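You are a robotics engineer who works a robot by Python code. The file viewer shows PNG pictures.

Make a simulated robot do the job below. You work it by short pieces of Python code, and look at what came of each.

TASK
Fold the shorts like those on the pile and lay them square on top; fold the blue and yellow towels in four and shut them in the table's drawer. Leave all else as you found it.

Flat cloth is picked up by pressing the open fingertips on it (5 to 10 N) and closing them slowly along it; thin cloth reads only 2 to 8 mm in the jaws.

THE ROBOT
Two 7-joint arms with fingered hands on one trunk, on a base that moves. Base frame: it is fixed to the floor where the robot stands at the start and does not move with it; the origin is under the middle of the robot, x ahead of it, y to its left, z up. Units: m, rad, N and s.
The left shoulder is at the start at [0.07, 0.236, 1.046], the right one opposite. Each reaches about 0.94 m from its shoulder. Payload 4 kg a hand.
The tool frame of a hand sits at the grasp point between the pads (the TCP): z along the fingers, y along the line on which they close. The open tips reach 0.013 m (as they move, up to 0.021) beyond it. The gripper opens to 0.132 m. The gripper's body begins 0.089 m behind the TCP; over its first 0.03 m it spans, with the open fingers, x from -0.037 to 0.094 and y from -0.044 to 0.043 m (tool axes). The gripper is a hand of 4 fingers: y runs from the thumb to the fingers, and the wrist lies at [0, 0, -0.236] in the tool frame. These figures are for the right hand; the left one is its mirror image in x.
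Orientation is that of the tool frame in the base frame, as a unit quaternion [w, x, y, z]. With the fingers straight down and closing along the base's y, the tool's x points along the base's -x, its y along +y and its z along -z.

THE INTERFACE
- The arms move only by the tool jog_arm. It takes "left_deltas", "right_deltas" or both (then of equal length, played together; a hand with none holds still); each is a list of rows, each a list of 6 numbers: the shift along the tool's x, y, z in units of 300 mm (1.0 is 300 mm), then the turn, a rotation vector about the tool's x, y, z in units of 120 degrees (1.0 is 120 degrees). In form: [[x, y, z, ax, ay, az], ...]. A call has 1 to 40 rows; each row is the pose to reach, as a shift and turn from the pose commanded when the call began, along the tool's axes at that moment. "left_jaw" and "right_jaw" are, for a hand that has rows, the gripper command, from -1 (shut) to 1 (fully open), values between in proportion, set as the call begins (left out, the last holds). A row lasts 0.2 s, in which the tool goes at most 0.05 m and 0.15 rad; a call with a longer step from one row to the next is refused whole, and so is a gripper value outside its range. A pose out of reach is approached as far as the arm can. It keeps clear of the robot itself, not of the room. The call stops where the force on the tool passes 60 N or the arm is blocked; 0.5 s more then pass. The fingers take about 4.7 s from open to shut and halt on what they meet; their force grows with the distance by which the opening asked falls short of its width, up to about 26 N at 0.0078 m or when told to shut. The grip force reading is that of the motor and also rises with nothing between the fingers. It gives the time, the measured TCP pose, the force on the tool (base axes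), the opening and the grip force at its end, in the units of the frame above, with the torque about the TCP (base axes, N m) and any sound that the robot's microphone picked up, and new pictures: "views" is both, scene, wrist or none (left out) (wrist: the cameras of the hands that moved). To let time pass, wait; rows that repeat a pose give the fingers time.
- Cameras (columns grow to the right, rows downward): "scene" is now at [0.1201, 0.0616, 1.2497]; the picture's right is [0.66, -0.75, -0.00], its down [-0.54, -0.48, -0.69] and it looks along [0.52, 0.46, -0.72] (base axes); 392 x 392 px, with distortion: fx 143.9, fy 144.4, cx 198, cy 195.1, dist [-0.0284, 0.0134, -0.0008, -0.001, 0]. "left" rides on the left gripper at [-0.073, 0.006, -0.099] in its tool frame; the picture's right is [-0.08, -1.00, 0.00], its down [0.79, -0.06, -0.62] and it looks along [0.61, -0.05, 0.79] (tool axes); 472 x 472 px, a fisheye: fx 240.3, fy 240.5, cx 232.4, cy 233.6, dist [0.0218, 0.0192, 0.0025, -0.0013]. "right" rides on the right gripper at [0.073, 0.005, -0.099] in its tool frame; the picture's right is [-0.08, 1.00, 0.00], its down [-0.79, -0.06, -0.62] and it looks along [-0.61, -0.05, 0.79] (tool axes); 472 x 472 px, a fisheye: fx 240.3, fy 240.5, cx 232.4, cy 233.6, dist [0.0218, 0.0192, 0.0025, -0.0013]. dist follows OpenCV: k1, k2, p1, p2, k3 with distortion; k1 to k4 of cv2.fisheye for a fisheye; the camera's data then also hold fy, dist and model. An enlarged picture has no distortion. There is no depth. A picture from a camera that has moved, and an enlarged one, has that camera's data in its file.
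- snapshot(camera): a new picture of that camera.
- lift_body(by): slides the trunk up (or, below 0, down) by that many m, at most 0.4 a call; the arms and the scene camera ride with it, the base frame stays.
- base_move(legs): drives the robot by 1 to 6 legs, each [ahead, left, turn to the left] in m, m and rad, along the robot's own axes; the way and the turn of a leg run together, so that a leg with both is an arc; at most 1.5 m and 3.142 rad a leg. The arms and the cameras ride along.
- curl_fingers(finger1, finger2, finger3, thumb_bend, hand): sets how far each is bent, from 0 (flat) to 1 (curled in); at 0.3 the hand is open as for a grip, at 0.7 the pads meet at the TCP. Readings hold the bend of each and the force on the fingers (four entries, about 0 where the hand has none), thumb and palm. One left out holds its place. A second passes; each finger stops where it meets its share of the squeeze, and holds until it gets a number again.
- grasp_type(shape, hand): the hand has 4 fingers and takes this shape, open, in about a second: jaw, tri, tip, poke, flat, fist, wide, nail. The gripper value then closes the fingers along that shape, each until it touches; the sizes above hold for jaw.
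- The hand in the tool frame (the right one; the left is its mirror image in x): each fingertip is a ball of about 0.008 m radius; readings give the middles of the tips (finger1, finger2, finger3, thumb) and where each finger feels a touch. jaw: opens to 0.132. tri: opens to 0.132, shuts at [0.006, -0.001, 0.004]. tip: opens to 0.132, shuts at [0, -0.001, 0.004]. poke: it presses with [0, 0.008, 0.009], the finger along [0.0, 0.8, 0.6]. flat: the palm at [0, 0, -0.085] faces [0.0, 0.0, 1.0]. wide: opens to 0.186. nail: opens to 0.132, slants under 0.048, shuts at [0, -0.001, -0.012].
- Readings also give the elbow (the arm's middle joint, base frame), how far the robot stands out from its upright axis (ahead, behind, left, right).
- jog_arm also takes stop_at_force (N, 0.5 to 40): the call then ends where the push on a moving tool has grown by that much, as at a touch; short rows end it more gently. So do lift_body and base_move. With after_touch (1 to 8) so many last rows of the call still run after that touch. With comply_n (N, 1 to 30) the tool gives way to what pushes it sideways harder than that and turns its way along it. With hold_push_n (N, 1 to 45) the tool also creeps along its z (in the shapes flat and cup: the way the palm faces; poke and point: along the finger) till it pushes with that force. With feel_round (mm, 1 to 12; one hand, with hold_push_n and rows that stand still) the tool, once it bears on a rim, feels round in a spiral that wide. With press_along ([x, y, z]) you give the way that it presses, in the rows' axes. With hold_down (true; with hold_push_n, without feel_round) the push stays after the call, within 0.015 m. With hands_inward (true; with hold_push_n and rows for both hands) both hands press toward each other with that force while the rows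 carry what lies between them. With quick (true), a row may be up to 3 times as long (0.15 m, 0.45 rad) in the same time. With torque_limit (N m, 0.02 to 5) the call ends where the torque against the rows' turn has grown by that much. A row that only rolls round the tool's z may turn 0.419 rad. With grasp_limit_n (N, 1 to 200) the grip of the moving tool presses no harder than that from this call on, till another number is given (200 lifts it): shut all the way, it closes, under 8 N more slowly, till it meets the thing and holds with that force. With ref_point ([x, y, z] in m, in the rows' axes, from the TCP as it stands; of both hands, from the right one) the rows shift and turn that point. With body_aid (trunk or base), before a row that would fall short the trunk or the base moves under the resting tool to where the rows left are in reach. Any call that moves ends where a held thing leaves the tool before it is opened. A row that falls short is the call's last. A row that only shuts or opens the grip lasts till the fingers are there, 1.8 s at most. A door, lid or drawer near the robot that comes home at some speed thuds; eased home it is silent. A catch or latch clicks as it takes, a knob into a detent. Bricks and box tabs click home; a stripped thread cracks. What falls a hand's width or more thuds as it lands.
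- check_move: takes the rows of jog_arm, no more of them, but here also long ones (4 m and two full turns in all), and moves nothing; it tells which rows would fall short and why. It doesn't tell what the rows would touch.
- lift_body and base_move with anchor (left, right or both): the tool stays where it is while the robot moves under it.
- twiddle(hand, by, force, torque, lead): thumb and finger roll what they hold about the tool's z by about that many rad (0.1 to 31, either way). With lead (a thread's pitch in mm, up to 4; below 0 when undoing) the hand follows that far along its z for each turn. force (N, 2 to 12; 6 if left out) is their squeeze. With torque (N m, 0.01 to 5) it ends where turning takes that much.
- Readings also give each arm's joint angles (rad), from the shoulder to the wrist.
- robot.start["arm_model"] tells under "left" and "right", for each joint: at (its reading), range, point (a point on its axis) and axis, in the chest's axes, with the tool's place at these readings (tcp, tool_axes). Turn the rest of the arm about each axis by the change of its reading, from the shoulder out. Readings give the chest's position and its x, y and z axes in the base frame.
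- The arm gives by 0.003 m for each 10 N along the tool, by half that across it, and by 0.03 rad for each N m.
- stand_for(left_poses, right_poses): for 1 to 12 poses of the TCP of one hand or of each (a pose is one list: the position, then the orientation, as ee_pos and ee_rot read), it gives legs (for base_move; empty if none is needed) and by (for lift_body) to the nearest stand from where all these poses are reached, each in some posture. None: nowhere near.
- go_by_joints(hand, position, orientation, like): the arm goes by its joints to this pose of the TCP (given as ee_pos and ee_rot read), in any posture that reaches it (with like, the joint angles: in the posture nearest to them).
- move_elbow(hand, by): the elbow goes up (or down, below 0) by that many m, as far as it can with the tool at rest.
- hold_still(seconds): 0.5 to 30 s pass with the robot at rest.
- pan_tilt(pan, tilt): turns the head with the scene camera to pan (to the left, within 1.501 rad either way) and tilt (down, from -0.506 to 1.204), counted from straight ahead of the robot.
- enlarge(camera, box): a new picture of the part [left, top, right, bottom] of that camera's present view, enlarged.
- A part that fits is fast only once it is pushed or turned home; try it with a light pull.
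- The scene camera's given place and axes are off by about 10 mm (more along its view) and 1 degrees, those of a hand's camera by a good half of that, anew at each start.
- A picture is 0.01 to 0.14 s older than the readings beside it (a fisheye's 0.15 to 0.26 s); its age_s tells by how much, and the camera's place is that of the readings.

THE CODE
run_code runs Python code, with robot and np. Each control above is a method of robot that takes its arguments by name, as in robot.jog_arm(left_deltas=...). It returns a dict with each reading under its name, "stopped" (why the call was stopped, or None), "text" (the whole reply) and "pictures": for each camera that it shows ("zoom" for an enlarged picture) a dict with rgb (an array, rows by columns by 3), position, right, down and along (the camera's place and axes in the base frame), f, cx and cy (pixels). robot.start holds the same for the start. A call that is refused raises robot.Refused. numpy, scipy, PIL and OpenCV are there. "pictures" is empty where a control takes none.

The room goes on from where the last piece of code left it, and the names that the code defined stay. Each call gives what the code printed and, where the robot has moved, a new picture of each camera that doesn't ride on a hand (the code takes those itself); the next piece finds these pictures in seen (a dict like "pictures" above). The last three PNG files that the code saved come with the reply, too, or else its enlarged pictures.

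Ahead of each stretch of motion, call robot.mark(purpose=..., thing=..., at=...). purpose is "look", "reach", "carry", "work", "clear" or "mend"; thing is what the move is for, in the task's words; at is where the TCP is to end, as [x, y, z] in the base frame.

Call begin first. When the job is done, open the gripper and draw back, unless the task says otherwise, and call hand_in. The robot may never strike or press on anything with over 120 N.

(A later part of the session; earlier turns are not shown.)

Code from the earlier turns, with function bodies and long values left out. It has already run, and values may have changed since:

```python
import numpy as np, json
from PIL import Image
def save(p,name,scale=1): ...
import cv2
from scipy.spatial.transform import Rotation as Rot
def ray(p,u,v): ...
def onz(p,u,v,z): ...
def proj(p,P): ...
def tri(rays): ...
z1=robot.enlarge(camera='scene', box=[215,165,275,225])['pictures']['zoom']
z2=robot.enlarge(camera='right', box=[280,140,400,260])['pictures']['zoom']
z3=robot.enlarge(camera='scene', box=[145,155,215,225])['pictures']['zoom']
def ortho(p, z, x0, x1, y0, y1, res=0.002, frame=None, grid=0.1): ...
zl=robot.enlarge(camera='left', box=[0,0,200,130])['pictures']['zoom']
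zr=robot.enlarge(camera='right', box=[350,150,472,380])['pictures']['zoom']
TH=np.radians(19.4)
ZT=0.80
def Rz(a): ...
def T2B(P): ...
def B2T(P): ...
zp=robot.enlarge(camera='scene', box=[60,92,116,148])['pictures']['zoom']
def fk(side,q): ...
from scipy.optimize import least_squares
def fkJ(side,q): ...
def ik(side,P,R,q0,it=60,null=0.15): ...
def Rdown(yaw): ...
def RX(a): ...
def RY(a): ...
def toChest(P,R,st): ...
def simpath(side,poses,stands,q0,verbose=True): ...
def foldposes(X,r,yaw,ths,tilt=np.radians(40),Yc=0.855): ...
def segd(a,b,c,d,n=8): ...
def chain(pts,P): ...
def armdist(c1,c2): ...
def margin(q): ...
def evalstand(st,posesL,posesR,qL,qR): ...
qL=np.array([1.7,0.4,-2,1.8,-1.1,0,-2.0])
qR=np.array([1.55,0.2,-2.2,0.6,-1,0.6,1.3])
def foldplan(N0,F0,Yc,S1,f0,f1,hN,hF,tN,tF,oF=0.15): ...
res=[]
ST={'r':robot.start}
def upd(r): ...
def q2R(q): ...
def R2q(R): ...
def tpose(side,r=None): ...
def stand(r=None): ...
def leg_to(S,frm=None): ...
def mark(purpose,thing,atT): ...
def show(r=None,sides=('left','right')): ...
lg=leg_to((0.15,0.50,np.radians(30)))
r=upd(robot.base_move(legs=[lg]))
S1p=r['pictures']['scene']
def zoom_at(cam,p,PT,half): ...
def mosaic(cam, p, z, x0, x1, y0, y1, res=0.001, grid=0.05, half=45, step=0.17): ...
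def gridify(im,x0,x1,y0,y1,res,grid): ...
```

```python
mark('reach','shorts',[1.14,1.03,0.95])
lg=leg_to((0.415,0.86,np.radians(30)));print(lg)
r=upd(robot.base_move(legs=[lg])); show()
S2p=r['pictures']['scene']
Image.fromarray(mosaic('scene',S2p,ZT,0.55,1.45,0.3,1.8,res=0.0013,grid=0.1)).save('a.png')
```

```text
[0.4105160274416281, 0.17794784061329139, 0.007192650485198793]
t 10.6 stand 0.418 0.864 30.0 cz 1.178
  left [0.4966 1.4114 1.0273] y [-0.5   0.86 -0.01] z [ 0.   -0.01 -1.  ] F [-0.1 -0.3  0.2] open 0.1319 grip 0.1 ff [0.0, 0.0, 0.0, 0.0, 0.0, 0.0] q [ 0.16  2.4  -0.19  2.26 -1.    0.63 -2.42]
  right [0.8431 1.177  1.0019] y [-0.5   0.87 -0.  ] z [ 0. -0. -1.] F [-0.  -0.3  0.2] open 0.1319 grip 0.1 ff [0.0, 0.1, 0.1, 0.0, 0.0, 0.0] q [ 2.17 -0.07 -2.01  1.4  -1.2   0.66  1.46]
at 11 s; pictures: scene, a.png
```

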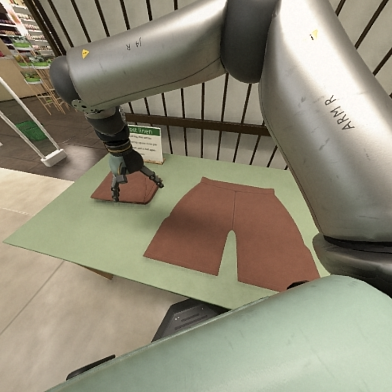

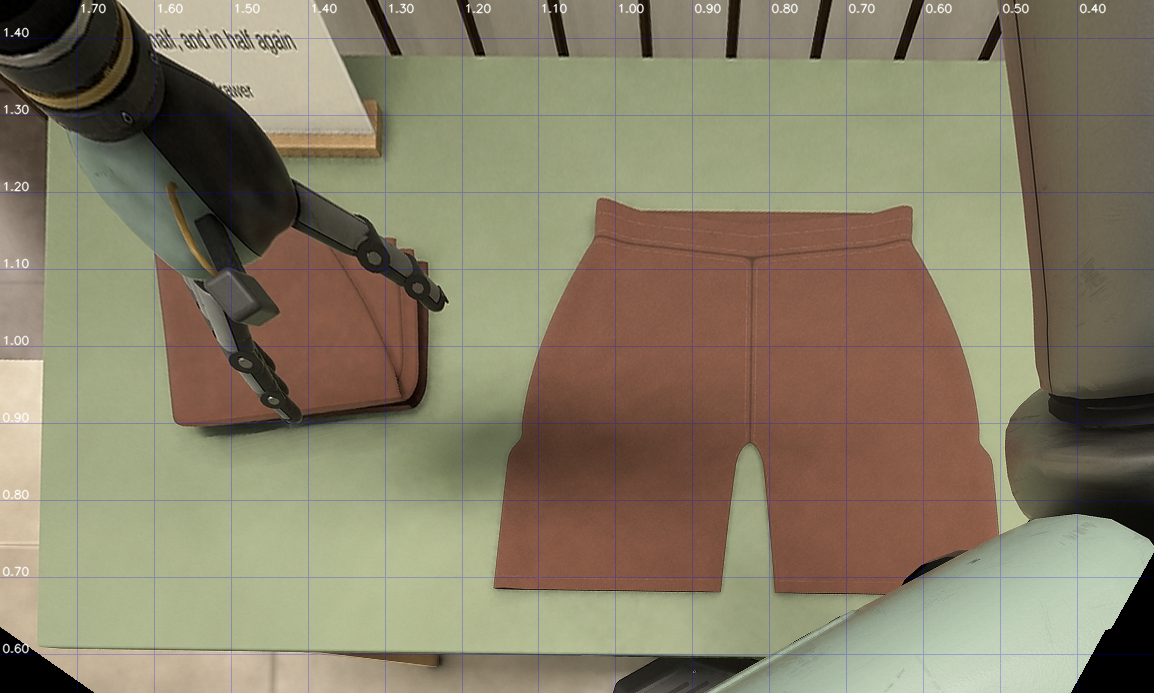

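```python
from scipy.spatial.transform import Slerp
def jawfor(w): return float(np.clip(w/0.132*2-1,-1,1))
def relrow(P0,R0,P,R):
    return [float(v) for v in np.r_[R0.T@(P-P0)/0.3, Rot.from_matrix(R0.T@R).as_rotvec()/np.radians(120)]]
def resample(paths,step=0.04,astep=0.12,ease=True,nmin=1):
    # paths: {side:[(P,R),...]} with equal counts, first is the start; returns equally long pose lists
    sides=list(paths); n=len(paths[sides[0]]); seg=[]
    for i in range(n-1):
        seg.append(max(max(np.linalg.norm(paths[s][i+1][0]-paths[s][i][0])/step, Rot.from_matrix(paths[s][i][1].T@paths[s][i+1][1]).magnitude()/astep,1e-4) for s in sides))
    c=np.r_[0,np.cumsum(seg)]; L=c[-1]
    if ease and L>2:
        N=max(int(np.ceil(L+1.2)),nmin); w=np.ones(N); w[0]=0.55; w[-1]=0.3
        if N>4: w[-2]=0.75; N+=1; w=np.r_[w[:1],1,w[1:]]
    else:
        N=max(int(np.ceil(L)),nmin); w=np.ones(N)
    u=np.minimum(np.cumsum(w)/w.sum()*L,L); out={}
    for s in sides:
        Ps=np.array([p for p,_ in paths[s]]); sl=Slerp(c,Rot.from_matrix([R for _,R in paths[s]]))
        out[s]=[(np.array([np.interp(t,c,Ps[:,k]) for k in range(3)]),sl(t).as_matrix()) for t in u]
    return out
def mkrows(step=0.04,astep=0.12,ease=True,nmin=1,hold=0,**way):
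    paths={s:[tpose(s)]+[(np.array(p,float),R) for p,R in w] for s,w in way.items()}
    o=resample(paths,step,astep,ease,nmin); a={}
    for s in o:
        P0,R0=paths[s][0]; rows=[relrow(P0,R0,P,R) for P,R in o[s]]; a[s+'_deltas']=rows+[rows[-1]]*hold
    return a
def chk(**k):
    r=robot.check_move(**mkrows(**k)); print(r['text']); return r
def move(opts=None,**k):
    a=mkrows(**k); r=upd(robot.jog_arm(**a,**(opts or {}))); return r
RD=Rdown(np.pi/2)
chk(right=[((1.15,0.99,0.89),RD)])
chk(right=[((1.15,0.99,0.89),RD),((1.15,0.99,0.815),RD)])
st=stand()
Pc,Rc=toChest((0.735,1.12,0.94),RD,st); qq,ep,er,pts=ik('left',Pc,Rc,qL); print(qq.round(2),ep,er)
```

```text
every row is in reach
right fingertips at the last pose, as now bent (base frame): [[0.71, 1.377, 0.884], [0.731, 1.385, 0.884], [0.753, 1.393, 0.884], [0.781, 1.245, 0.885]]
every row is in reach
right fingertips at the last pose, as now bent (base frame): [[0.71, 1.377, 0.809], [0.731, 1.385, 0.809], [0.753, 1.393, 0.809], [0.781, 1.245, 0.81]]
[ 2.14  0.37 -1.95  2.16 -1.14  0.36 -1.9 ] 4.0053709487069576e-16 0.0
at 11 s; pictures: scene
```

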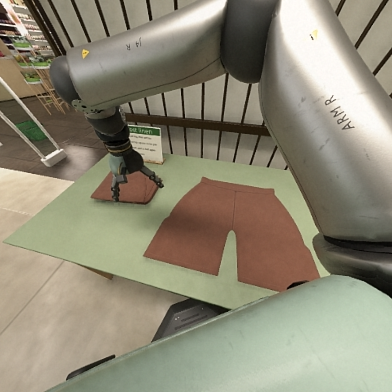

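```python
mark('reach','shorts',[1.15,0.99,0.89])
r=move(right=[((1.15,0.99,0.89),RD)],opts=dict(right_jaw=jawfor(0.07))); show()
print(r['right_fingertips'])
mark('reach','shorts',[0.735,1.12,0.93])
try:
    r=upd(robot.go_by_joints(hand='left',position=[float(v) for v in T2B([0.735,1.12,0.93])],orientation=R2q(Rz(TH)@RD),like=[float(v) for v in qq])); show()
except robot.Refused as e: print('refused',e)
pl=robot.snapshot(camera='left')['pictures']['left']; save(pl,'l.png',1.6)
pr=robot.snapshot(camera='right')['pictures']['right']; save(pr,'r.png',1.6)
```

```text
t 13.9 stand 0.418 0.864 30.0 cz 1.178
  left [0.4971 1.4113 1.0273] y [-0.5   0.86 -0.01] z [ 0.   -0.01 -1.  ] F [-0.3  0.  -0.1] open 0.1319 grip 0.1 ff [0.0, 0.1, 0.0, 0.0, 0.0, 0.0] q [ 0.16  2.4  -0.19  2.26 -1.    0.63 -2.42]
  right [1.15   0.9901 0.8896] y [0. 1. 0.] z [-0.  0. -1.] F [ 0.1 -0.   0. ] open 0.069 grip 0.1 ff [0.0, 0.1, 0.0, 0.0, 0.0, 0.0] q [ 1.84  0.24 -2.33  0.82 -1.21  0.66  1.13]
[[0.0229, 0.0428, 0.0054], [-0.0004, 0.0427, 0.005], [-0.0233, 0.0438, 0.0052], [-0.0005, -0.0454, 0.0033]]
t 19.3 stand 0.418 0.864 30.0 cz 1.179
  left [0.7353 1.1206 0.9293] y [-0.  1. -0.] z [-0. -0. -1.] F [ 0.1 -0.   0.2] open 0.1319 grip 0.0 ff [0.0, 0.1, 0.0, 0.0, 0.1, 0.0] q [ 2.12  0.37 -1.96  2.17 -1.14  0.32 -1.9 ]
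  right [1.1505 0.9894 0.8889] y [0. 1. 0.] z [-0.  0. -1.] F [ 0.1 -0.   0.2] open 0.069 grip 0.1 ff [0.0, 0.0, 0.1, 0.1, 0.0, 0.0] q [ 1.84  0.24 -2.33  0.83 -1.21  0.65  1.13]
at 19 s; pictures: scene, l.png, r.png
```

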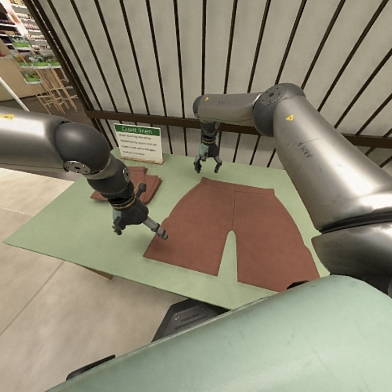

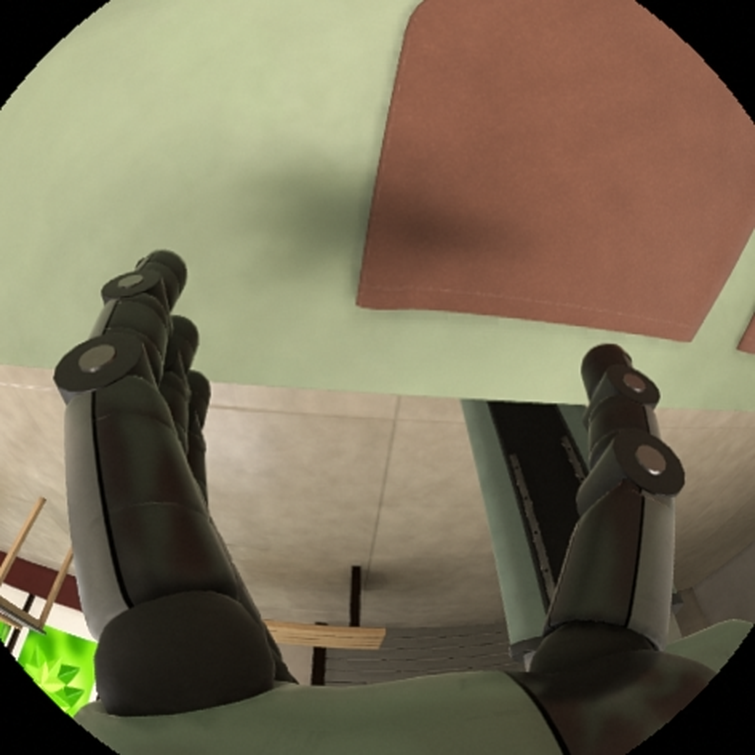

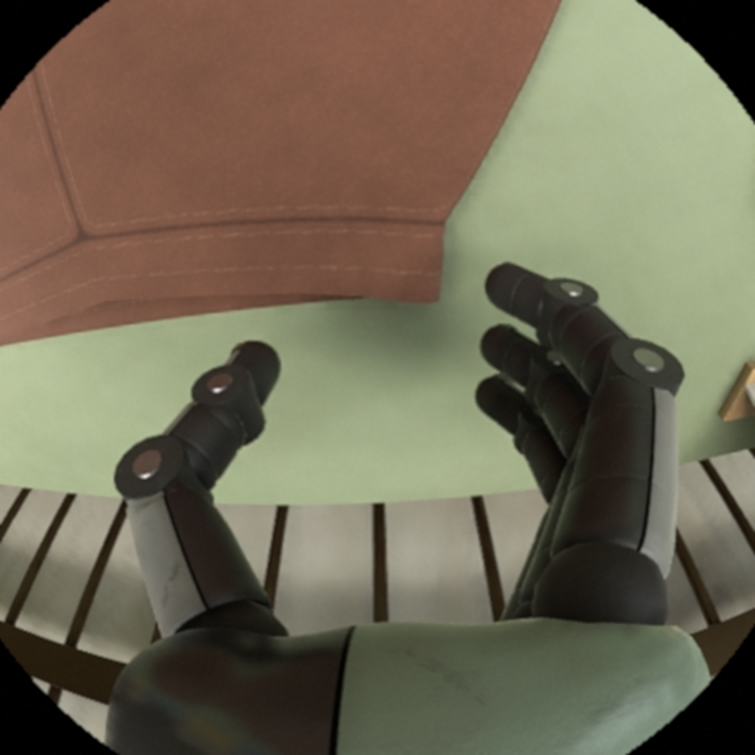

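```python
sc=seen['scene']
za=zoom_at('scene',sc,[1.16,1.0,0.81],30); zb=zoom_at('scene',sc,[0.71,1.12,0.81],33)
both=np.hstack([za['rgb'],zb['rgb']]); Image.fromarray(both).resize((1568,784),Image.LANCZOS).save('a.png')
for z in (0.805,0.815):
    print(z,'hem corner',B2T(onz(pl,357/1.6,303/1.6,z)).round(3),'inner',B2T(onz(pl,692/1.6,340/1.6,z)).round(3),'notch',B2T(onz(pl,409/1.6,20/1.6,z)).round(3))
    print(z,'waist corner',B2T(onz(pr,438/1.6,301/1.6,z)).round(3),'band',B2T(onz(pr,444/1.6,223/1.6,z)).round(3),'Y seam',B2T(onz(pr,80/1.6,237/1.6,z)).round(3))
```

```text
0.805 hem corner [0.692 1.127 0.805] inner [0.693 0.84  0.805] notch [0.861 1.112 0.805]
0.805 waist corner [1.173 1.023 0.805] band [1.13  1.026 0.805] Y seam [1.108 0.827 0.805]
0.815 hem corner [0.697 1.127 0.815] inner [0.698 0.853 0.815] notch [0.859 1.112 0.815]
0.815 waist corner [1.168 1.021 0.815] band [1.127 1.024 0.815] Y seam [1.106 0.836 0.815]
at 19 s; pictures: a.png
```

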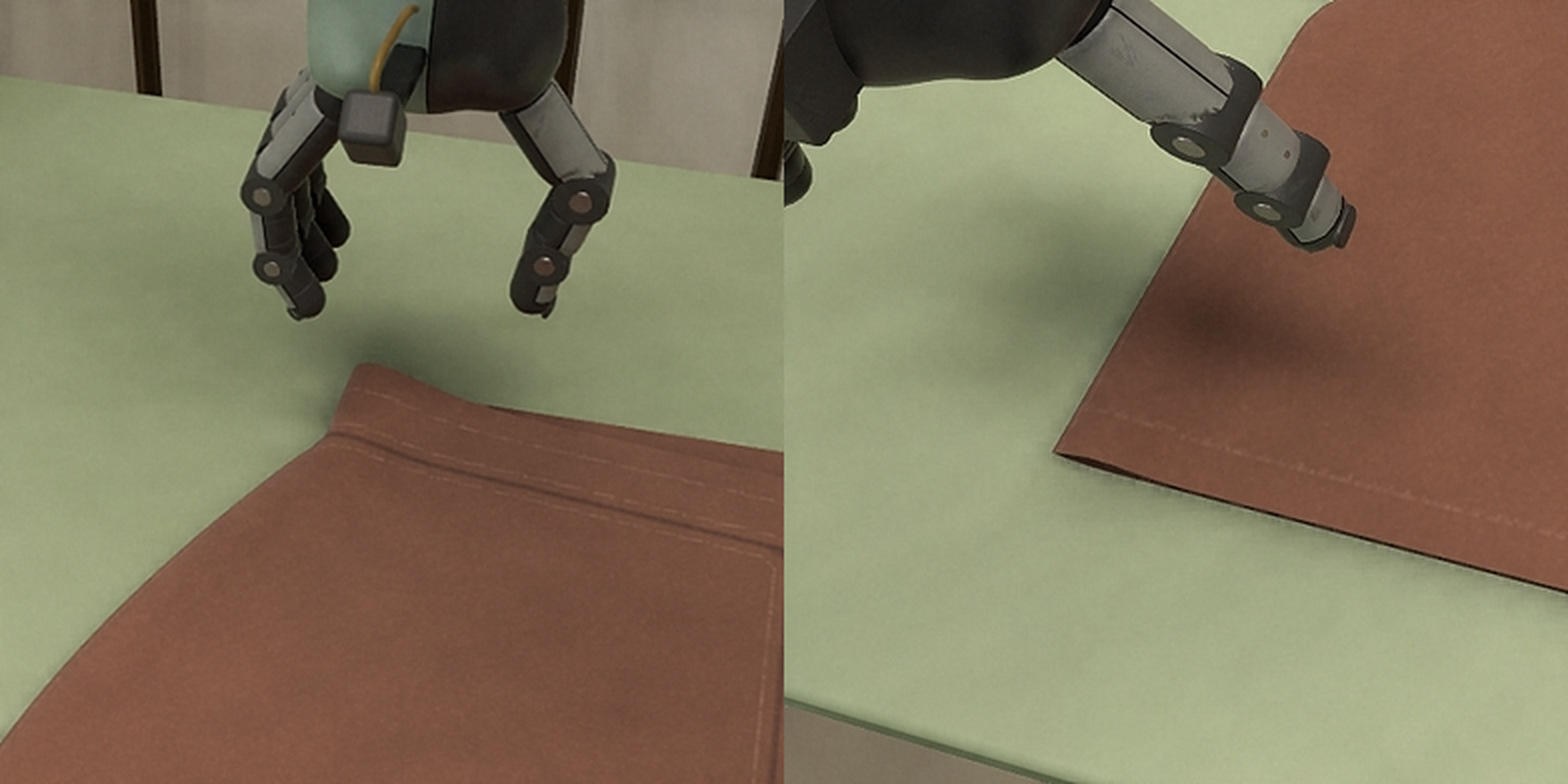

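```python
def tipsB(side,r=None):
    r=r or ST['r']; return np.array(r[side+'_ee_pos'])+np.array(r[side+'_fingertips'])@q2R(r[side+'_ee_rot']).T
def overlay(p,Ps,scale=2,rad=None):
    im=np.array(Image.fromarray(p['rgb']).resize((int(p['rgb'].shape[1]*scale),int(p['rgb'].shape[0]*scale)),Image.LANCZOS))
    for P in Ps:
        uv=(proj(p,P)+0.5)*scale-0.5
        if abs(uv).max()<5000:
            rr=0.008*p['f']/np.linalg.norm(P-p['position'])*scale if rad is None else rad
            cv2.circle(im,(int(round(uv[0])),int(round(uv[1]))),int(rr),(0,255,255),1); cv2.circle(im,(int(round(uv[0])),int(round(uv[1]))),1,(0,255,255),-1)
    return im
zb2=zoom_at('scene',sc,[0.735,1.12,0.93],36)
Image.fromarray(np.hstack([overlay(za,tipsB('right')),overlay(zb2,tipsB('left'))])).save('a.png')
Image.fromarray(np.hstack([overlay(pl,tipsB('left'),1.6),overlay(pr,tipsB('right'),1.6)])).save('b.png')
P,e=tri([ray(zb,(1056-784)/2,453/2),ray(pl,357/1.6,303/1.6)]);print(B2T(P),e)
P,e=tri([ray(za,330/2,433/2),ray(pr,444/1.6,223/1.6)]);print(B2T(P),e)
P,e=tri([ray(za,782/2,548/2),ray(pr,80/1.6,237/1.6)]);print(B2T(P),e)
```

```text
[0.68802079 1.1382291  0.81411054] [0.0137, 0.0137]
[1.12749498 1.02342888 0.81443902] [0.0006, 0.0006]
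[1.1084378  0.82775996 0.80670258] [0.0009, 0.0009]
at 19 s; pictures: a.png, b.png
```

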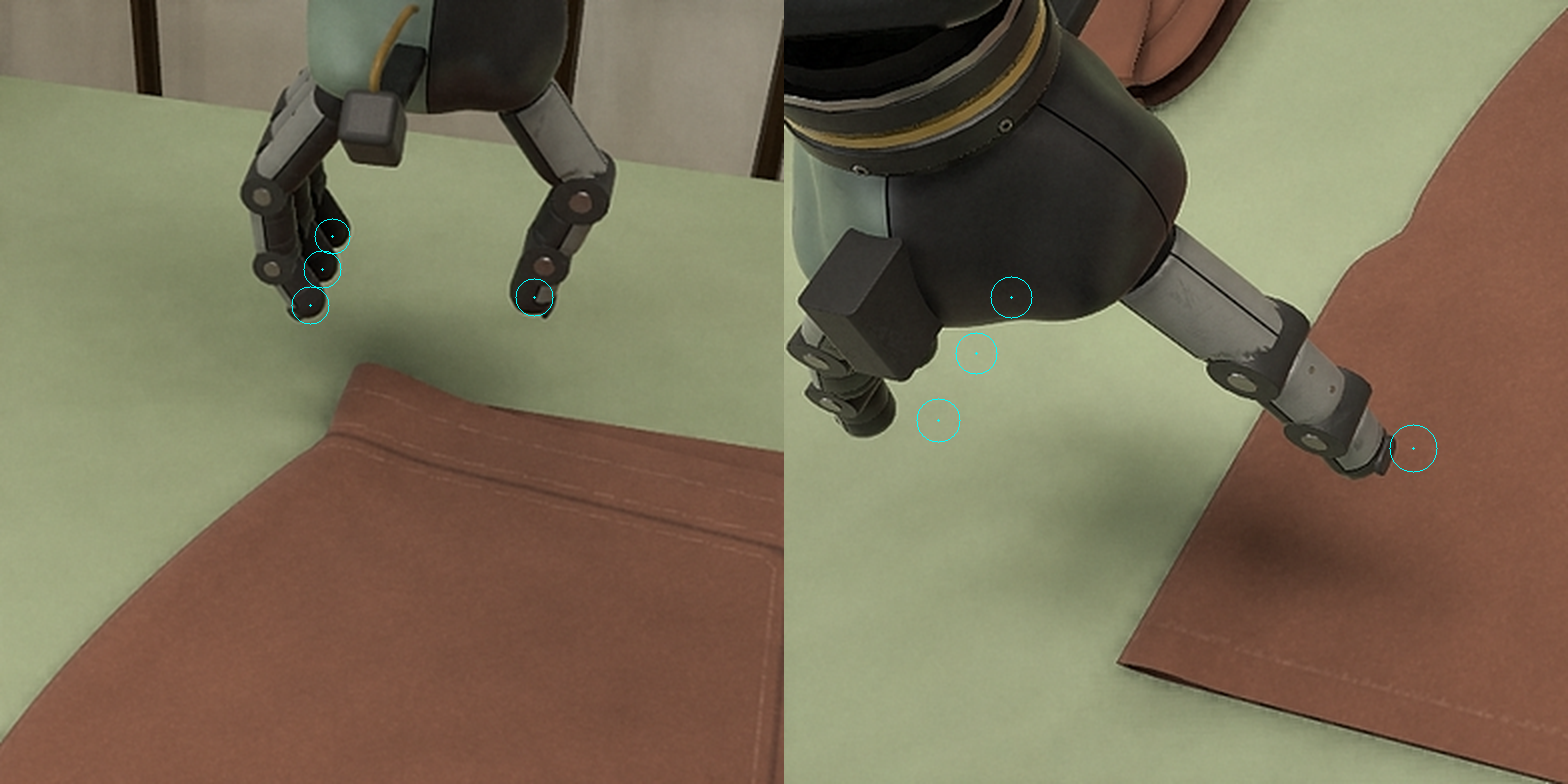

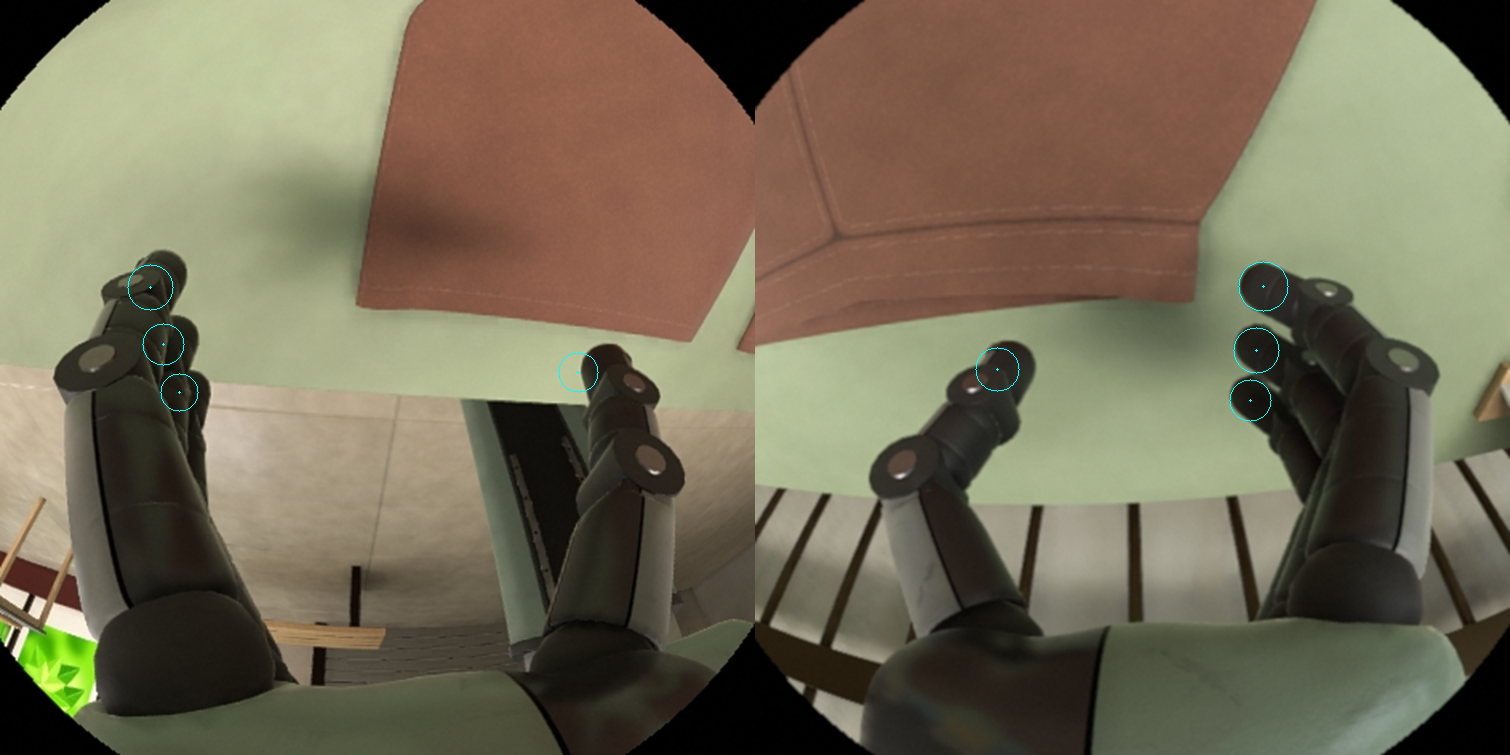

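```python
def camR(p): return np.stack([p['right'],p['down'],p['along']],1)
OBS=[] # (cam, shot, pic pose, dir in cam frame, point name or ('tip',side,shot,xyz))
def add(cam,shot,p,u,v,name): 
    o,d=ray(p,u,v); OBS.append((cam,shot,np.array(p['position']),camR(p),camR(p).T@d,name))
def addm(shot,p,c,r,res,name,x1=1.45,y1=1.8,z=0.80):
    P=T2B([x1-r*res,y1-c*res,z]); d=P-p['position']; d/=np.linalg.norm(d); OBS.append(('scene',shot,np.array(p['position']),camR(p),camR(p).T@d,name))
for n,(c,r_) in dict(crotch=(643,377),hemLo=(421,500),hemLi=(618,505),hemRi=(665,506),yseam=(646,218),bandL=(510,197),bandR=(782,202),bNL=(944,551),tFL=(33,553),sign=(328,134)).items(): addm('s1',S1p,c,r_,.0015,n)
for n,(c,r_) in dict(crotch=(750,442),hemLo=(494,588),hemLi=(721,591),hemRi=(775,593),yseam=(752,258),bandL=(596,236),bandR=(912,240),tFL=(38,646),sign=(381,157)).items(): addm('s2',S2p,c,r_,.0013,n)
add('scene','s2',za,330/2,433/2,'bandL');add('scene','s2',za,782/2,548/2,'yseam');add('scene','s2',zb,272/2,453/2,'hemLo')
add('right','r2',pr,444/1.6,223/1.6,'bandL');add('right','r2',pr,80/1.6,237/1.6,'yseam')
add('left','l2',pl,357/1.6,303/1.6,'hemLo');add('left','l2',pl,692/1.6,340/1.6,'hemLi');add('left','l2',pl,738/1.6,349/1.6,'hemRi')
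add('left','l0',zl,557/2,338/2,'bNL')
add('scene','s0',z1,31/2,263/2,'bNR');add('right','r0',zr,678/2,155/2,'bNR')
add('scene','s0',z1,594/2,467/2,'tFR');add('right','r0',z2,215/2,720/2,'tFR')
add('scene','s0',z1,277/2,630/2,'frR');add('right','r0',z2,380/2,280/2,'frR')
add('scene','s0',z3,85/2,364/2,'frL');add('left','l0',zl,590/2,574/2,'frL')
add('scene','s0',zp,250/2.5,829/2.5,'hemLo')
tr=tipsB('right');tl=tipsB('left');tr0=tipsB('right',robot.start);tl0=tipsB('left',robot.start)
for uv,P in zip([(308,301),(322,265),(334,231),(530,297)],tr): add('scene','s2',za,uv[0]/2,uv[1]/2,('tip','r2',P))
add('scene','s2',zb2,(868-784)/2,412/2,('tip','l2',tl[2]));add('scene','s2',zb2,(1366-784)/2,452/2,('tip','l2',tl[3]))
add('scene','s0',z3,308/2,378/2,('tip','l0',tl0[3]));add('scene','s0',z1,503/2,480/2,('tip','r0',tr0[0]))
for uv,P in zip([(163,273),(177,337),(191,391),(606,369)],tl): add('left','l2',pl,uv[0]/1.6,uv[1]/1.6,('tip','l2',P))
for uv,P in zip([(508,286),(503,347),(497,398),(254,366)],tr): add('right','r2',pr,uv[0]/1.6,uv[1]/1.6,('tip','r2',P))
CAL={c:np.zeros(6) for c in ('scene','left','right')}
def bundle(verbose=True):
    names=sorted({o[5] for o in OBS if isinstance(o[5],str)}); shots=sorted({o[1] for o in OBS}|{o[5][1] for o in OBS if not isinstance(o[5],str)})
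    cams=['scene','left','right']
    P0=[]
    for n in names:
        rs=[(o[2],o[3]@o[4]) for o in OBS if o[5]==n]; P0.append(tri(rs)[0])
    x0=np.r_[np.zeros(18),np.zeros(3*len(shots)),np.ravel(P0)]
    def un(x): return {c:x[6*i:6*i+6] for i,c in enumerate(cams)},{s:x[18+3*i:21+3*i] for i,s in enumerate(shots)},{n:x[18+3*len(shots)+3*i:][:3] for i,n in enumerate(names)}
    def res(x,raw=False):
        C,S,P=un(x); out=[];rw=[]
        for cam,shot,pos,R,d,n in OBS:
            Q=P[n] if isinstance(n,str) else n[2]+S[n[1]]
            o=pos+S[shot]+R@C[cam][:3]; dd=R@cv2.Rodrigues(C[cam][3:])[0]@d
            e=np.cross(Q-o,dd); sig=0.001+0.002*np.linalg.norm(Q-o); out+=list(e/sig); rw.append(np.linalg.norm(e))
        if raw: return rw
        for c in cams:
            k=1 if c=='scene' else .6
            out+=list(C[c][:3]/(k*np.array([.008,.008,.014])))+list(C[c][3:]/(k*.014))
        for s in shots: out+=list(S[s]/(0.001 if s[0]=='s' else 0.003))
        return np.array(out)
    sol=least_squares(res,x0,loss='soft_l1',f_scale=2.); C,S,P=un(sol.x)
    if verbose:
        for c in cams: print(c,(C[c][:3]*1000).round(1),np.degrees(C[c][3:]).round(2))
        print({s:(S[s]*1000).round(1).tolist() for s in shots})
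        for n in names: print(n,B2T(P[n]).round(4))
        print([(o[1],o[5] if isinstance(o[5],str) else 'tip'+o[5][1],round(e*1000,1)) for o,e in zip(OBS,res(sol.x,True)) if e>0.002])
    return C,S,P
C,S,P=bundle()
```

```text
scene [ 9.6  7.3 14.6] [ 0.5  -0.27 -0.44]
left [-7.5  1.5  5.6] [ 0.08 -0.45 -0.18]
right [-2.5  0.8 -4.7] [-0.06 -0.01  0.12]
{'l0': [-0.7, 3.4, 1.2], 'l2': [-2.5, 1.9, 1.5], 'r0': [0.3, -1.2, 0.3], 'r2': [2.4, -3.5, -2.0], 's0': [0.4, -0.0, 0.1], 's1': [-0.2, -0.0, 0.1], 's2': [-0.1, -0.0, -0.2]}
bNL [0.6222 0.3839 0.806 ]
bNR [0.6174 0.1148 0.8084]
bandL [1.1276 1.0177 0.8134]
bandR [1.1273 0.6231 0.812 ]
crotch [0.8744 0.8229 0.808 ]
frL [0.6238 0.5039 0.6525]
frR [0.6196 0.0007 0.6583]
hemLi [0.6879 0.8578 0.8056]
hemLo [0.6885 1.139  0.8105]
hemRi [0.6867 0.7893 0.8065]
sign [1.2349 1.2924 0.8048]
tFL [0.6126 1.7178 0.8014]
tFR [ 0.5973 -0.074   0.8076]
yseam [1.1065 0.8231 0.8092]
[('s1', 'bandL', np.float64(2.1)), ('s2', 'yseam', np.float64(2.7)), ('s2', 'tipr2', np.float64(2.4))]
at 19 s; pictures: none, as the robot has not moved
```

```python
CAL=C
def cal(p,cam):
    if p.get('cal'): return p
    q=dict(p); R=camR(p); c=CAL[cam]; q['position']=np.array(p['position'])+R@c[:3]
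    R2=R@cv2.Rodrigues(c[3:])[0]; q['right'],q['down'],q['along']=R2.T; q['cal']=True; return q
def snap(cam): return cal(robot.snapshot(camera=cam)['pictures'][cam],cam)
def enl(cam,box): return cal(robot.enlarge(camera=cam,box=[int(b) for b in box])['pictures']['zoom'],cam)
def zoom_at(cam,p,PT,half):
    uv=proj(p,T2B(PT)); W=p['rgb'].shape[0]
    u=min(max(uv[0],half),W-half);v=min(max(uv[1],half),W-half)
    return enl(cam,[u-half,v-half,u+half,v+half])
def mosaic(cam,z,x0,x1,y0,y1,res=0.001,grid=0.05,half=45):
    p=snap(cam)
    xs=np.arange(x1,x0,-res); ys=np.arange(y1,y0,-res)
    X,Y=np.meshgrid(xs,ys,indexing='ij'); P=T2B(np.stack([X,Y,np.full_like(X,z)],-1))
    uv=proj(p,P).astype(np.float32)
    im=cv2.remap(p['rgb'],uv[...,0],uv[...,1],cv2.INTER_CUBIC); W=p['rgb'].shape[0]
    if cam!='scene': return gridify(im,x0,x1,y0,y1,res,grid)
    ok=(uv[...,0]>=0)&(uv[...,0]<W)&(uv[...,1]>=0)&(uv[...,1]<W)
    best=np.full(X.shape,9.)
    u0,u1=uv[...,0][ok].min(),uv[...,0][ok].max(); v0,v1=uv[...,1][ok].min(),uv[...,1][ok].max()
    nu=int(np.ceil((u1-u0)/(1.7*half))); nv=int(np.ceil((v1-v0)/(1.7*half)))
    for u in np.linspace(u0,u1,2*nu+1)[1::2]:
        for v in np.linspace(v0,v1,2*nv+1)[1::2]:
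            if not (ok&(abs(uv[...,0]-u)<half*.85)&(abs(uv[...,1]-v)<half*.85)).any(): continue
            uu=min(max(u,half),W-half);vv=min(max(v,half),W-half)
            zp=enl(cam,[uu-half,vv-half,uu+half,vv+half])
            w=proj(zp,P).astype(np.float32); H=zp['rgb'].shape[0]
            d=np.maximum(abs(w[...,0]-H/2),abs(w[...,1]-H/2))/(H/2-2)
            m=(d<1)&(d<best); best[m]=d[m]
            t=cv2.remap(zp['rgb'],w[...,0],w[...,1],cv2.INTER_CUBIC)
            im[m]=t[m]
    return gridify(im,x0,x1,y0,y1,res,grid)
def wrists(name='w.png',sides=('left','right')):
    ps={s:snap(s) for s in sides}; ST['w']=ps
    im=np.hstack([ps[s]['rgb'] for s in sides]); Image.fromarray(im).resize((int(im.shape[1]*1.6),int(im.shape[0]*1.6)),Image.LANCZOS).save(name)
def views(pts,half=33,name='v.png'):
    p=snap('scene'); zs=[zoom_at('scene',p,P,half) for P in pts]; ST['v']=zs
    im=np.hstack([z['rgb'] for z in zs]); Image.fromarray(im).resize((im.shape[1]*2,im.shape[0]*2),Image.LANCZOS).save(name)
Z6=[0.]*6
ZT=0.803
W=0.055
N0=np.array([0.728,1.135+0.005-0.035]); F0=np.array([1.14,1.018+0.005-0.035])
mark('reach','shorts',[*N0,0.82])
r=move(left=[((*N0,0.84),RD)],right=[((*F0,0.84),RD)],nmin=12,opts=dict(left_jaw=jawfor(W),right_jaw=jawfor(W))); show()
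wrists(); views([[*N0,0.82],[*F0,0.82]])
```

```text
t 22.4 stand 0.418 0.864 30.0 cz 1.178
  left [0.7276 1.1054 0.8401] y [-0.  1.  0.] z [-0.  0. -1.] F [-0.1  0.1  0. ] open 0.0549 grip 0.0 ff [0.0, 0.0, 0.0, 0.0, 0.0, 0.0] q [ 1.93  0.29 -2.05  2.15 -1.08  0.1  -1.86]
  right [1.1399 0.9873 0.8396] y [-0.01  1.    0.  ] z [ 0.  0. -1.] F [ 0.1 -0.7  0.1] open 0.0549 grip 0.0 ff [0.0, 0.1, 0.0, 0.0, 0.1, 0.1] q [ 1.75  0.3  -2.22  0.89 -1.19  0.5   1.15]
at 22 s; pictures: scene, w.png, v.png
```

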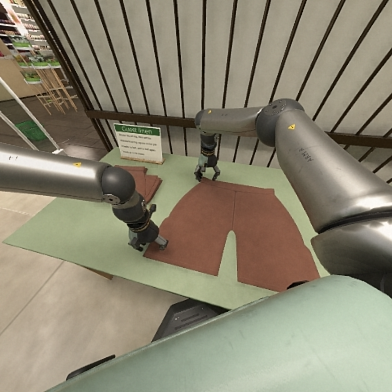

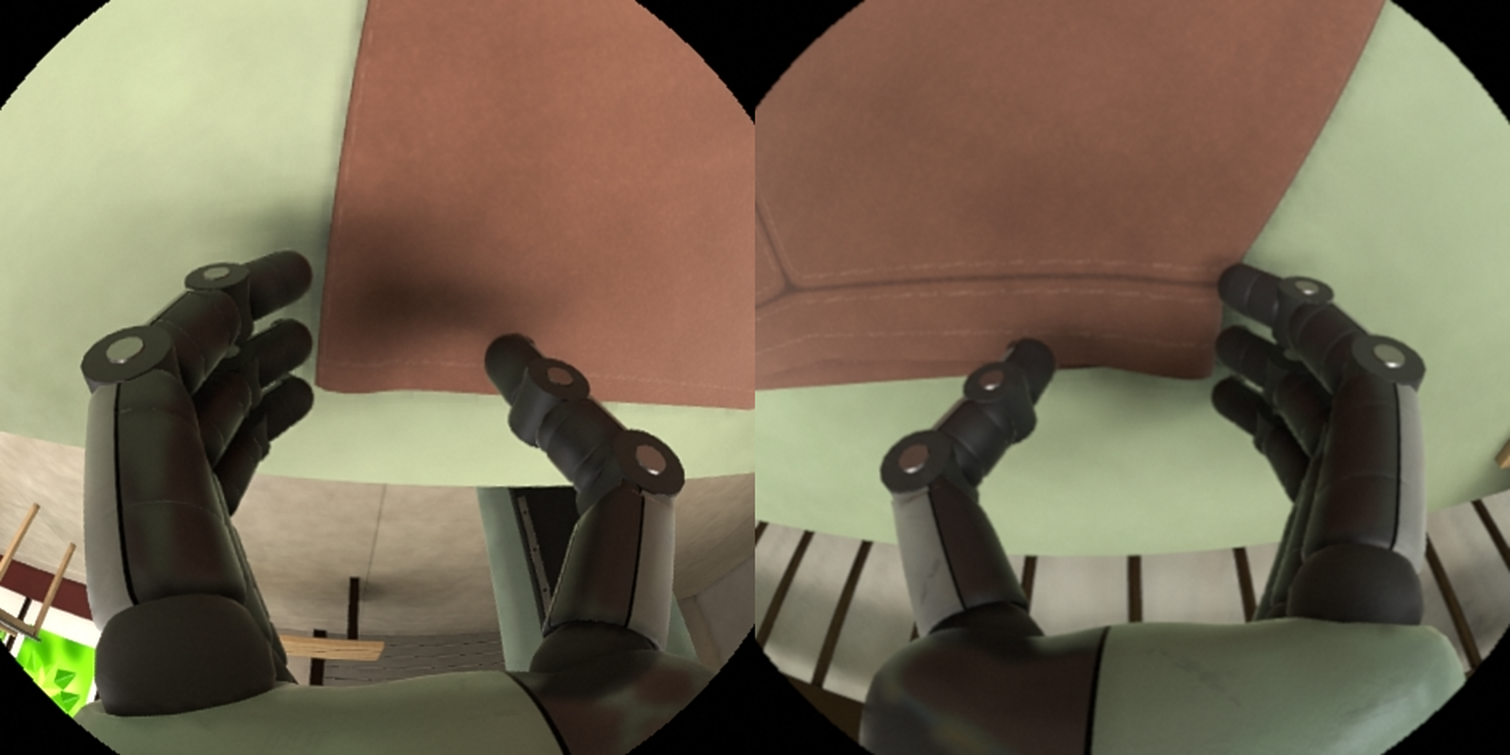

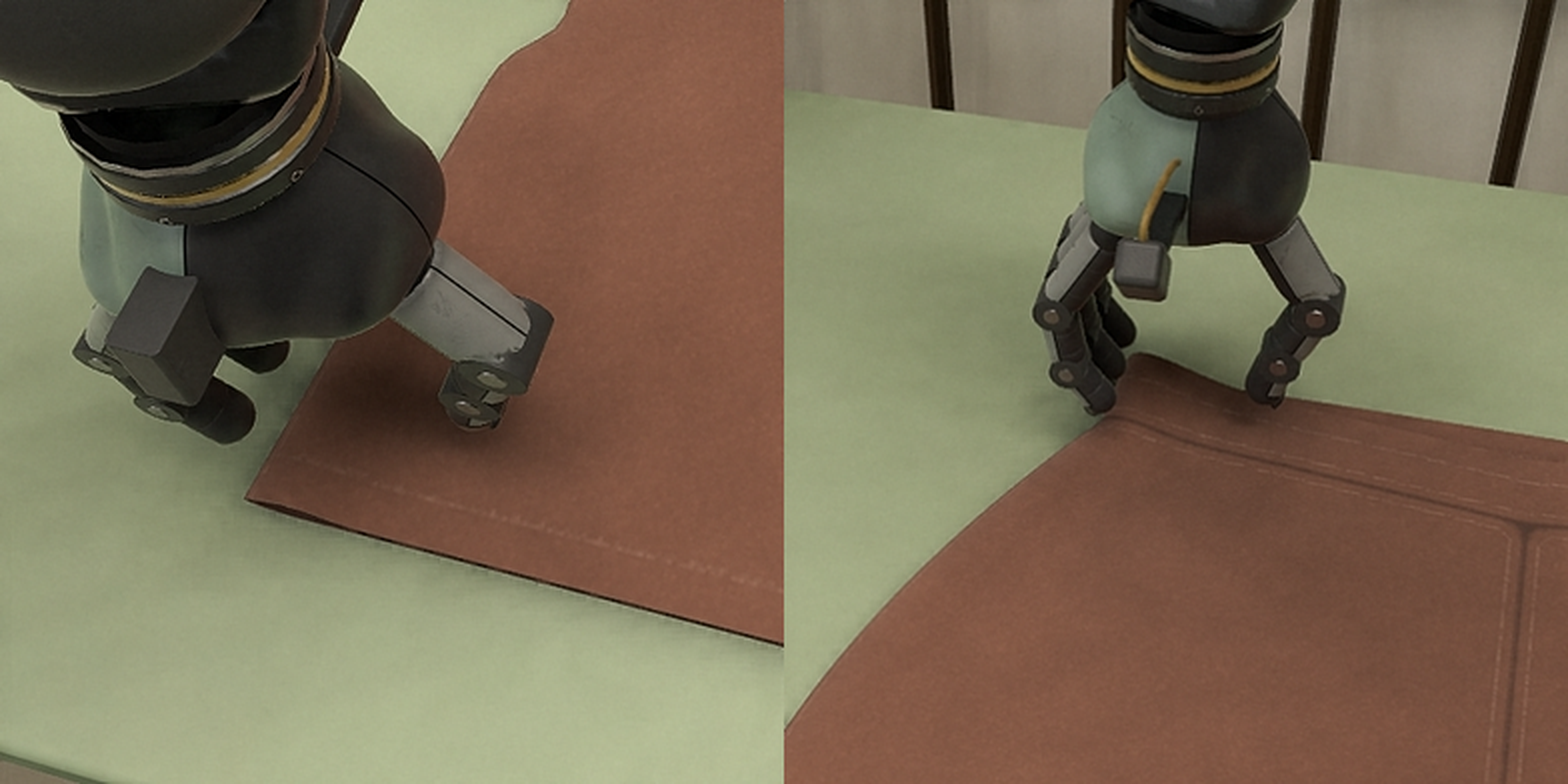

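```python
F0=F0+[0,0.003]
a=mkrows(left=[((*N0,0.828),RD)],right=[((*F0,0.828),RD)],nmin=2,hold=6)
r=upd(robot.jog_arm(**a,hold_push_n=7)); show(); print(r['text'])
wrists(); views([[*N0,0.82],[*F0,0.82]])
```

```text
t 24.4 stand 0.418 0.864 30.0 cz 1.178
  left [0.7275 1.104  0.8169] y [ 0.01  1.   -0.01] z [ 0.01 -0.01 -1.  ] F [-1.3  0.2  8.4] open 0.0543 grip 0.1 ff [0.0, 0.0, 0.0, 0.0, 0.1, 0.0] q [ 1.88  0.28 -2.08  2.13 -1.05  0.04 -1.89]
  right [1.1404 0.9911 0.819 ] y [ 0.  1. -0.] z [ 0. -0. -1.] F [-0.4 -0.4  7.3] open 0.0557 grip 0.1 ff [0.0, 0.0, 0.0, 0.1, 0.0, 0.1] q [ 1.7   0.26 -2.23  0.83 -1.17  0.5   1.15]
time: 24.4
left_ee_pos: [0.3195, 1.283, 0.8169]
left_ee_rot: [0.004, -0.166, 0.986, -0.002]
left_force: [-1.3, -0.2, 8.4]
left_mean force: [-0.35, -0.37, 4.19]
left_torque: [-0.23, -0.18, -0.02]
left_opening: 0.0543
left_grasp_force: 0.1
left_shape: jaw
left_bend: [0.53, 0.53, 0.53, 0.53]
left_finger forces: [0.0, 0.0, 0.0, 0.0, 0.1, 0.0]
left_fingertips: [[-0.0234, 0.0342, 0.0054], [-0.0011, 0.0347, 0.0054], [0.0233, 0.0341, 0.0047], [0.0002, -0.0375, 0.003]]
left_joint angles: [1.881, 0.284, -2.084, 2.129, -1.052, 0.035, -1.892]
left_elbow: [0.136, 1.4531, 1.2659]
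right_ee_pos: [0.7465, 1.3136, 0.819]
right_ee_rot: [0.002, -0.168, 0.986, -0.001]
right_force: [-0.3, -0.5, 7.3]
right_mean force: [0.28, -0.16, 4.77]
right_torque: [0.1, 0.16, 0.04]
right_opening: 0.0557
right_grasp_force: 0.1
right_shape: jaw
right_bend: [0.54, 0.54, 0.54, 0.53]
right_finger forces: [0.0, 0.0, 0.0, 0.1, 0.0, 0.1]
right_fingertips: [[0.0235, 0.0349, 0.0058], [-0.0008, 0.0358, 0.0048], [-0.0233, 0.0349, 0.0047], [0.001, -0.0365, 0.0033]]
right_joint angles: [1.703, 0.264, -2.229, 0.829, -1.171, 0.503, 1.152]
right_elbow: [0.6049, 1.0649, 1.2029]
left joints allow a turn about the tool's z of: [1.222, -4.887]
right joints allow a turn about the tool's z of: [2.094, -4.363]
trunk travel left (down, up): [-0.655, 0.285]
robot x, y, heading: [0.1073, 0.9534, 0.863]
stands out: [0.75, 0.29, 0.38, 0.39]
chest position: [0.1092, 0.9511, 1.1783]
chest axes: [[0.6516, 0.7585, -0.0012], [-0.7586, 0.6516, 0.0001], [0.0008, 0.0009, 1.0]]
head pan, tilt: [-0.3, 0.848]
at 24 s; pictures: scene, w.png, v.png
```

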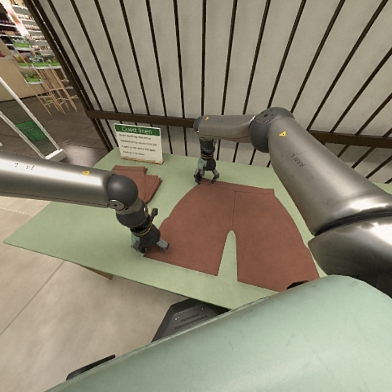

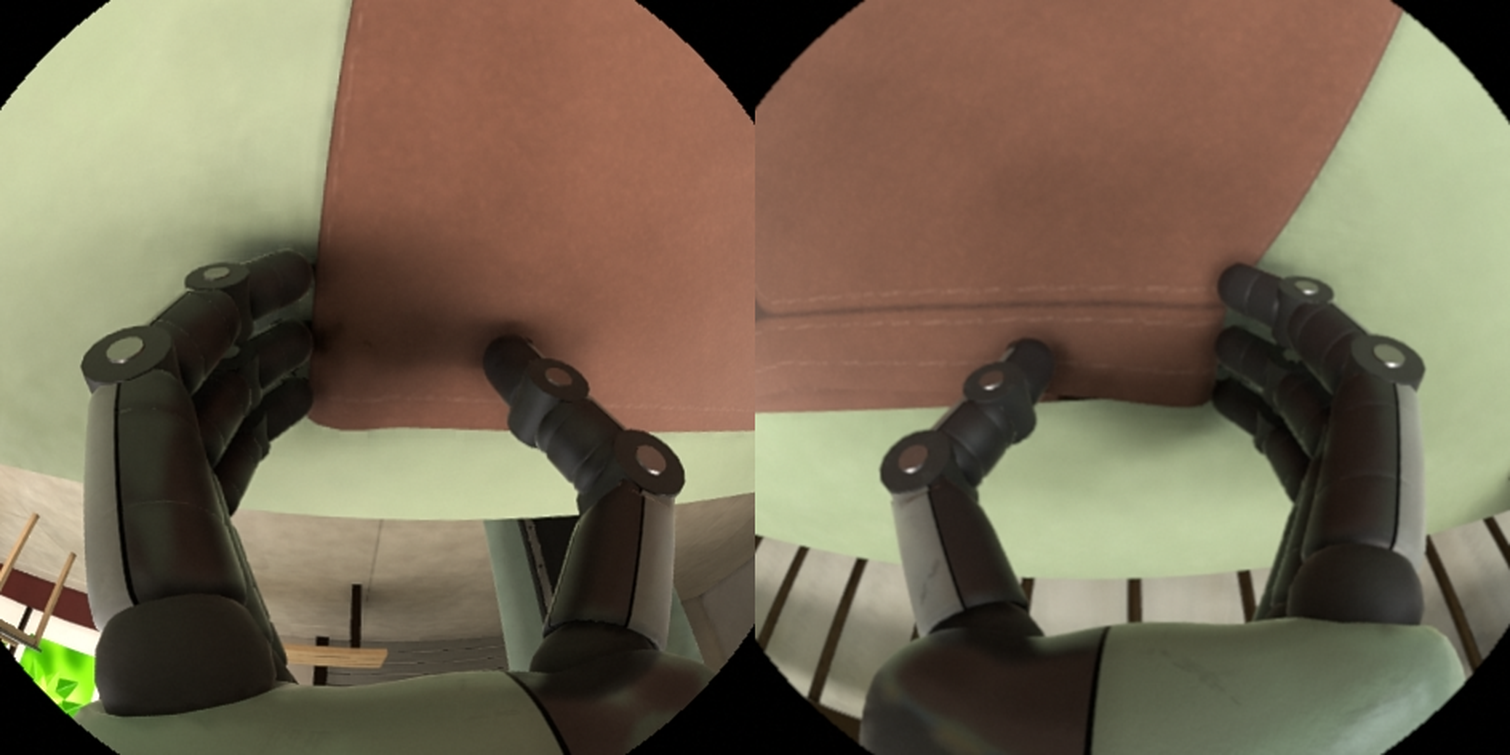

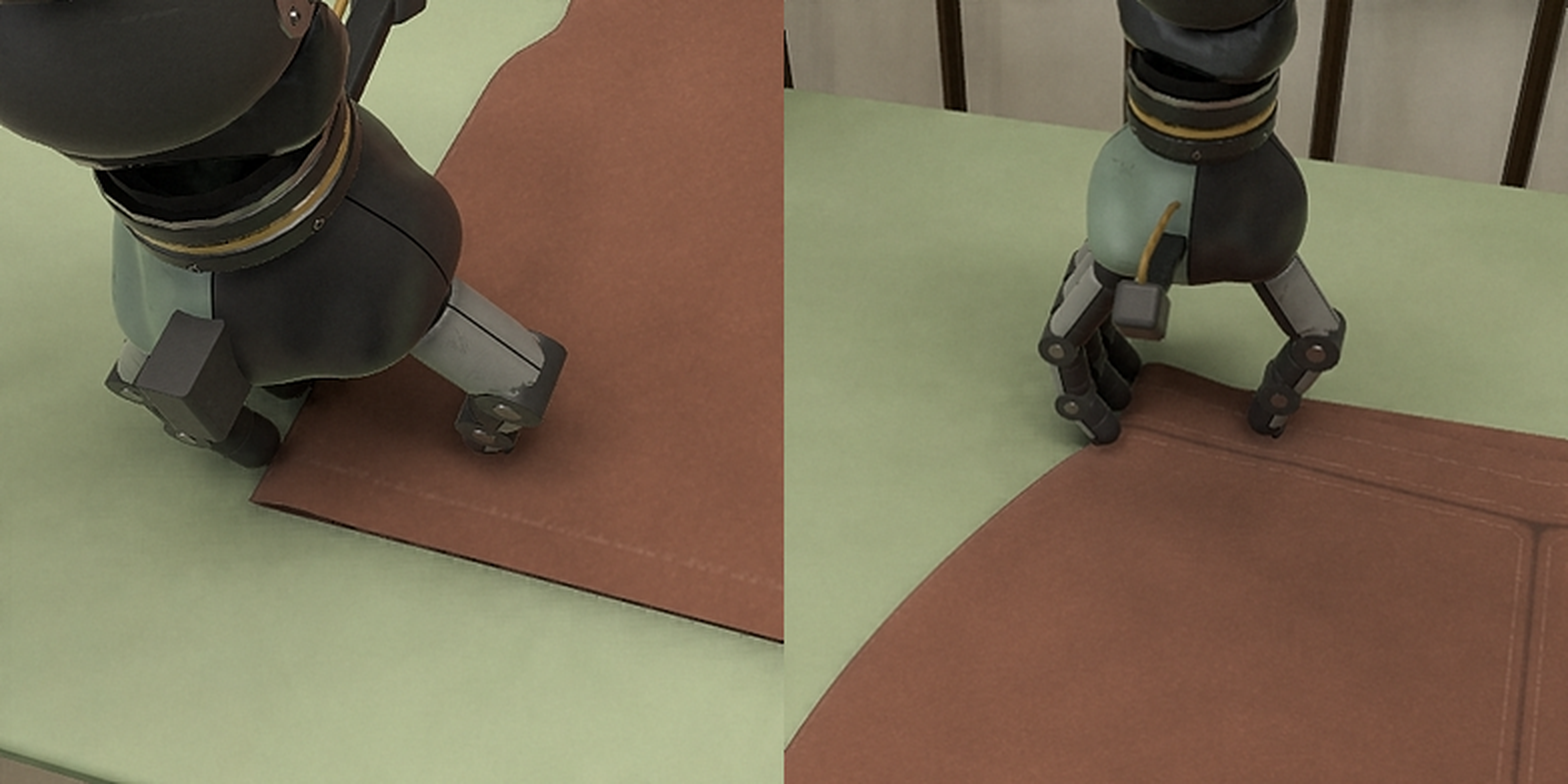

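```python
r=upd(robot.jog_arm(left_deltas=[Z6]*11,right_deltas=[Z6]*11,left_jaw=-1,right_jaw=-1,hold_push_n=7)); show()
wrists(); views([[*N0,0.82],[*F0,0.82]])
```

```text
t 30.2 stand 0.418 0.864 30.0 cz 1.178
  left [0.7294 1.1033 0.8155] y [0. 1. 0.] z [ 0.01  0.   -1.  ] F [ 0.9 -1.6  6.3] open 0.0063 grip 25.7 ff [0.1, 2.5, 0.0, 0.0, 0.0, 0.1] q [ 1.88  0.27 -2.08  2.12 -1.06  0.03 -1.89]
  right [1.1396 0.9904 0.8176] y [ 0.01  1.   -0.01] z [ 0.   -0.01 -1.  ] F [-3.4 -1.8  7.5] open 0.0076 grip 26.2 ff [0.0, 1.3, 0.0, 0.0, 0.0, 0.0] q [ 1.7   0.26 -2.23  0.83 -1.18  0.5   1.16]
at 30 s; pictures: scene, w.png, v.png
```

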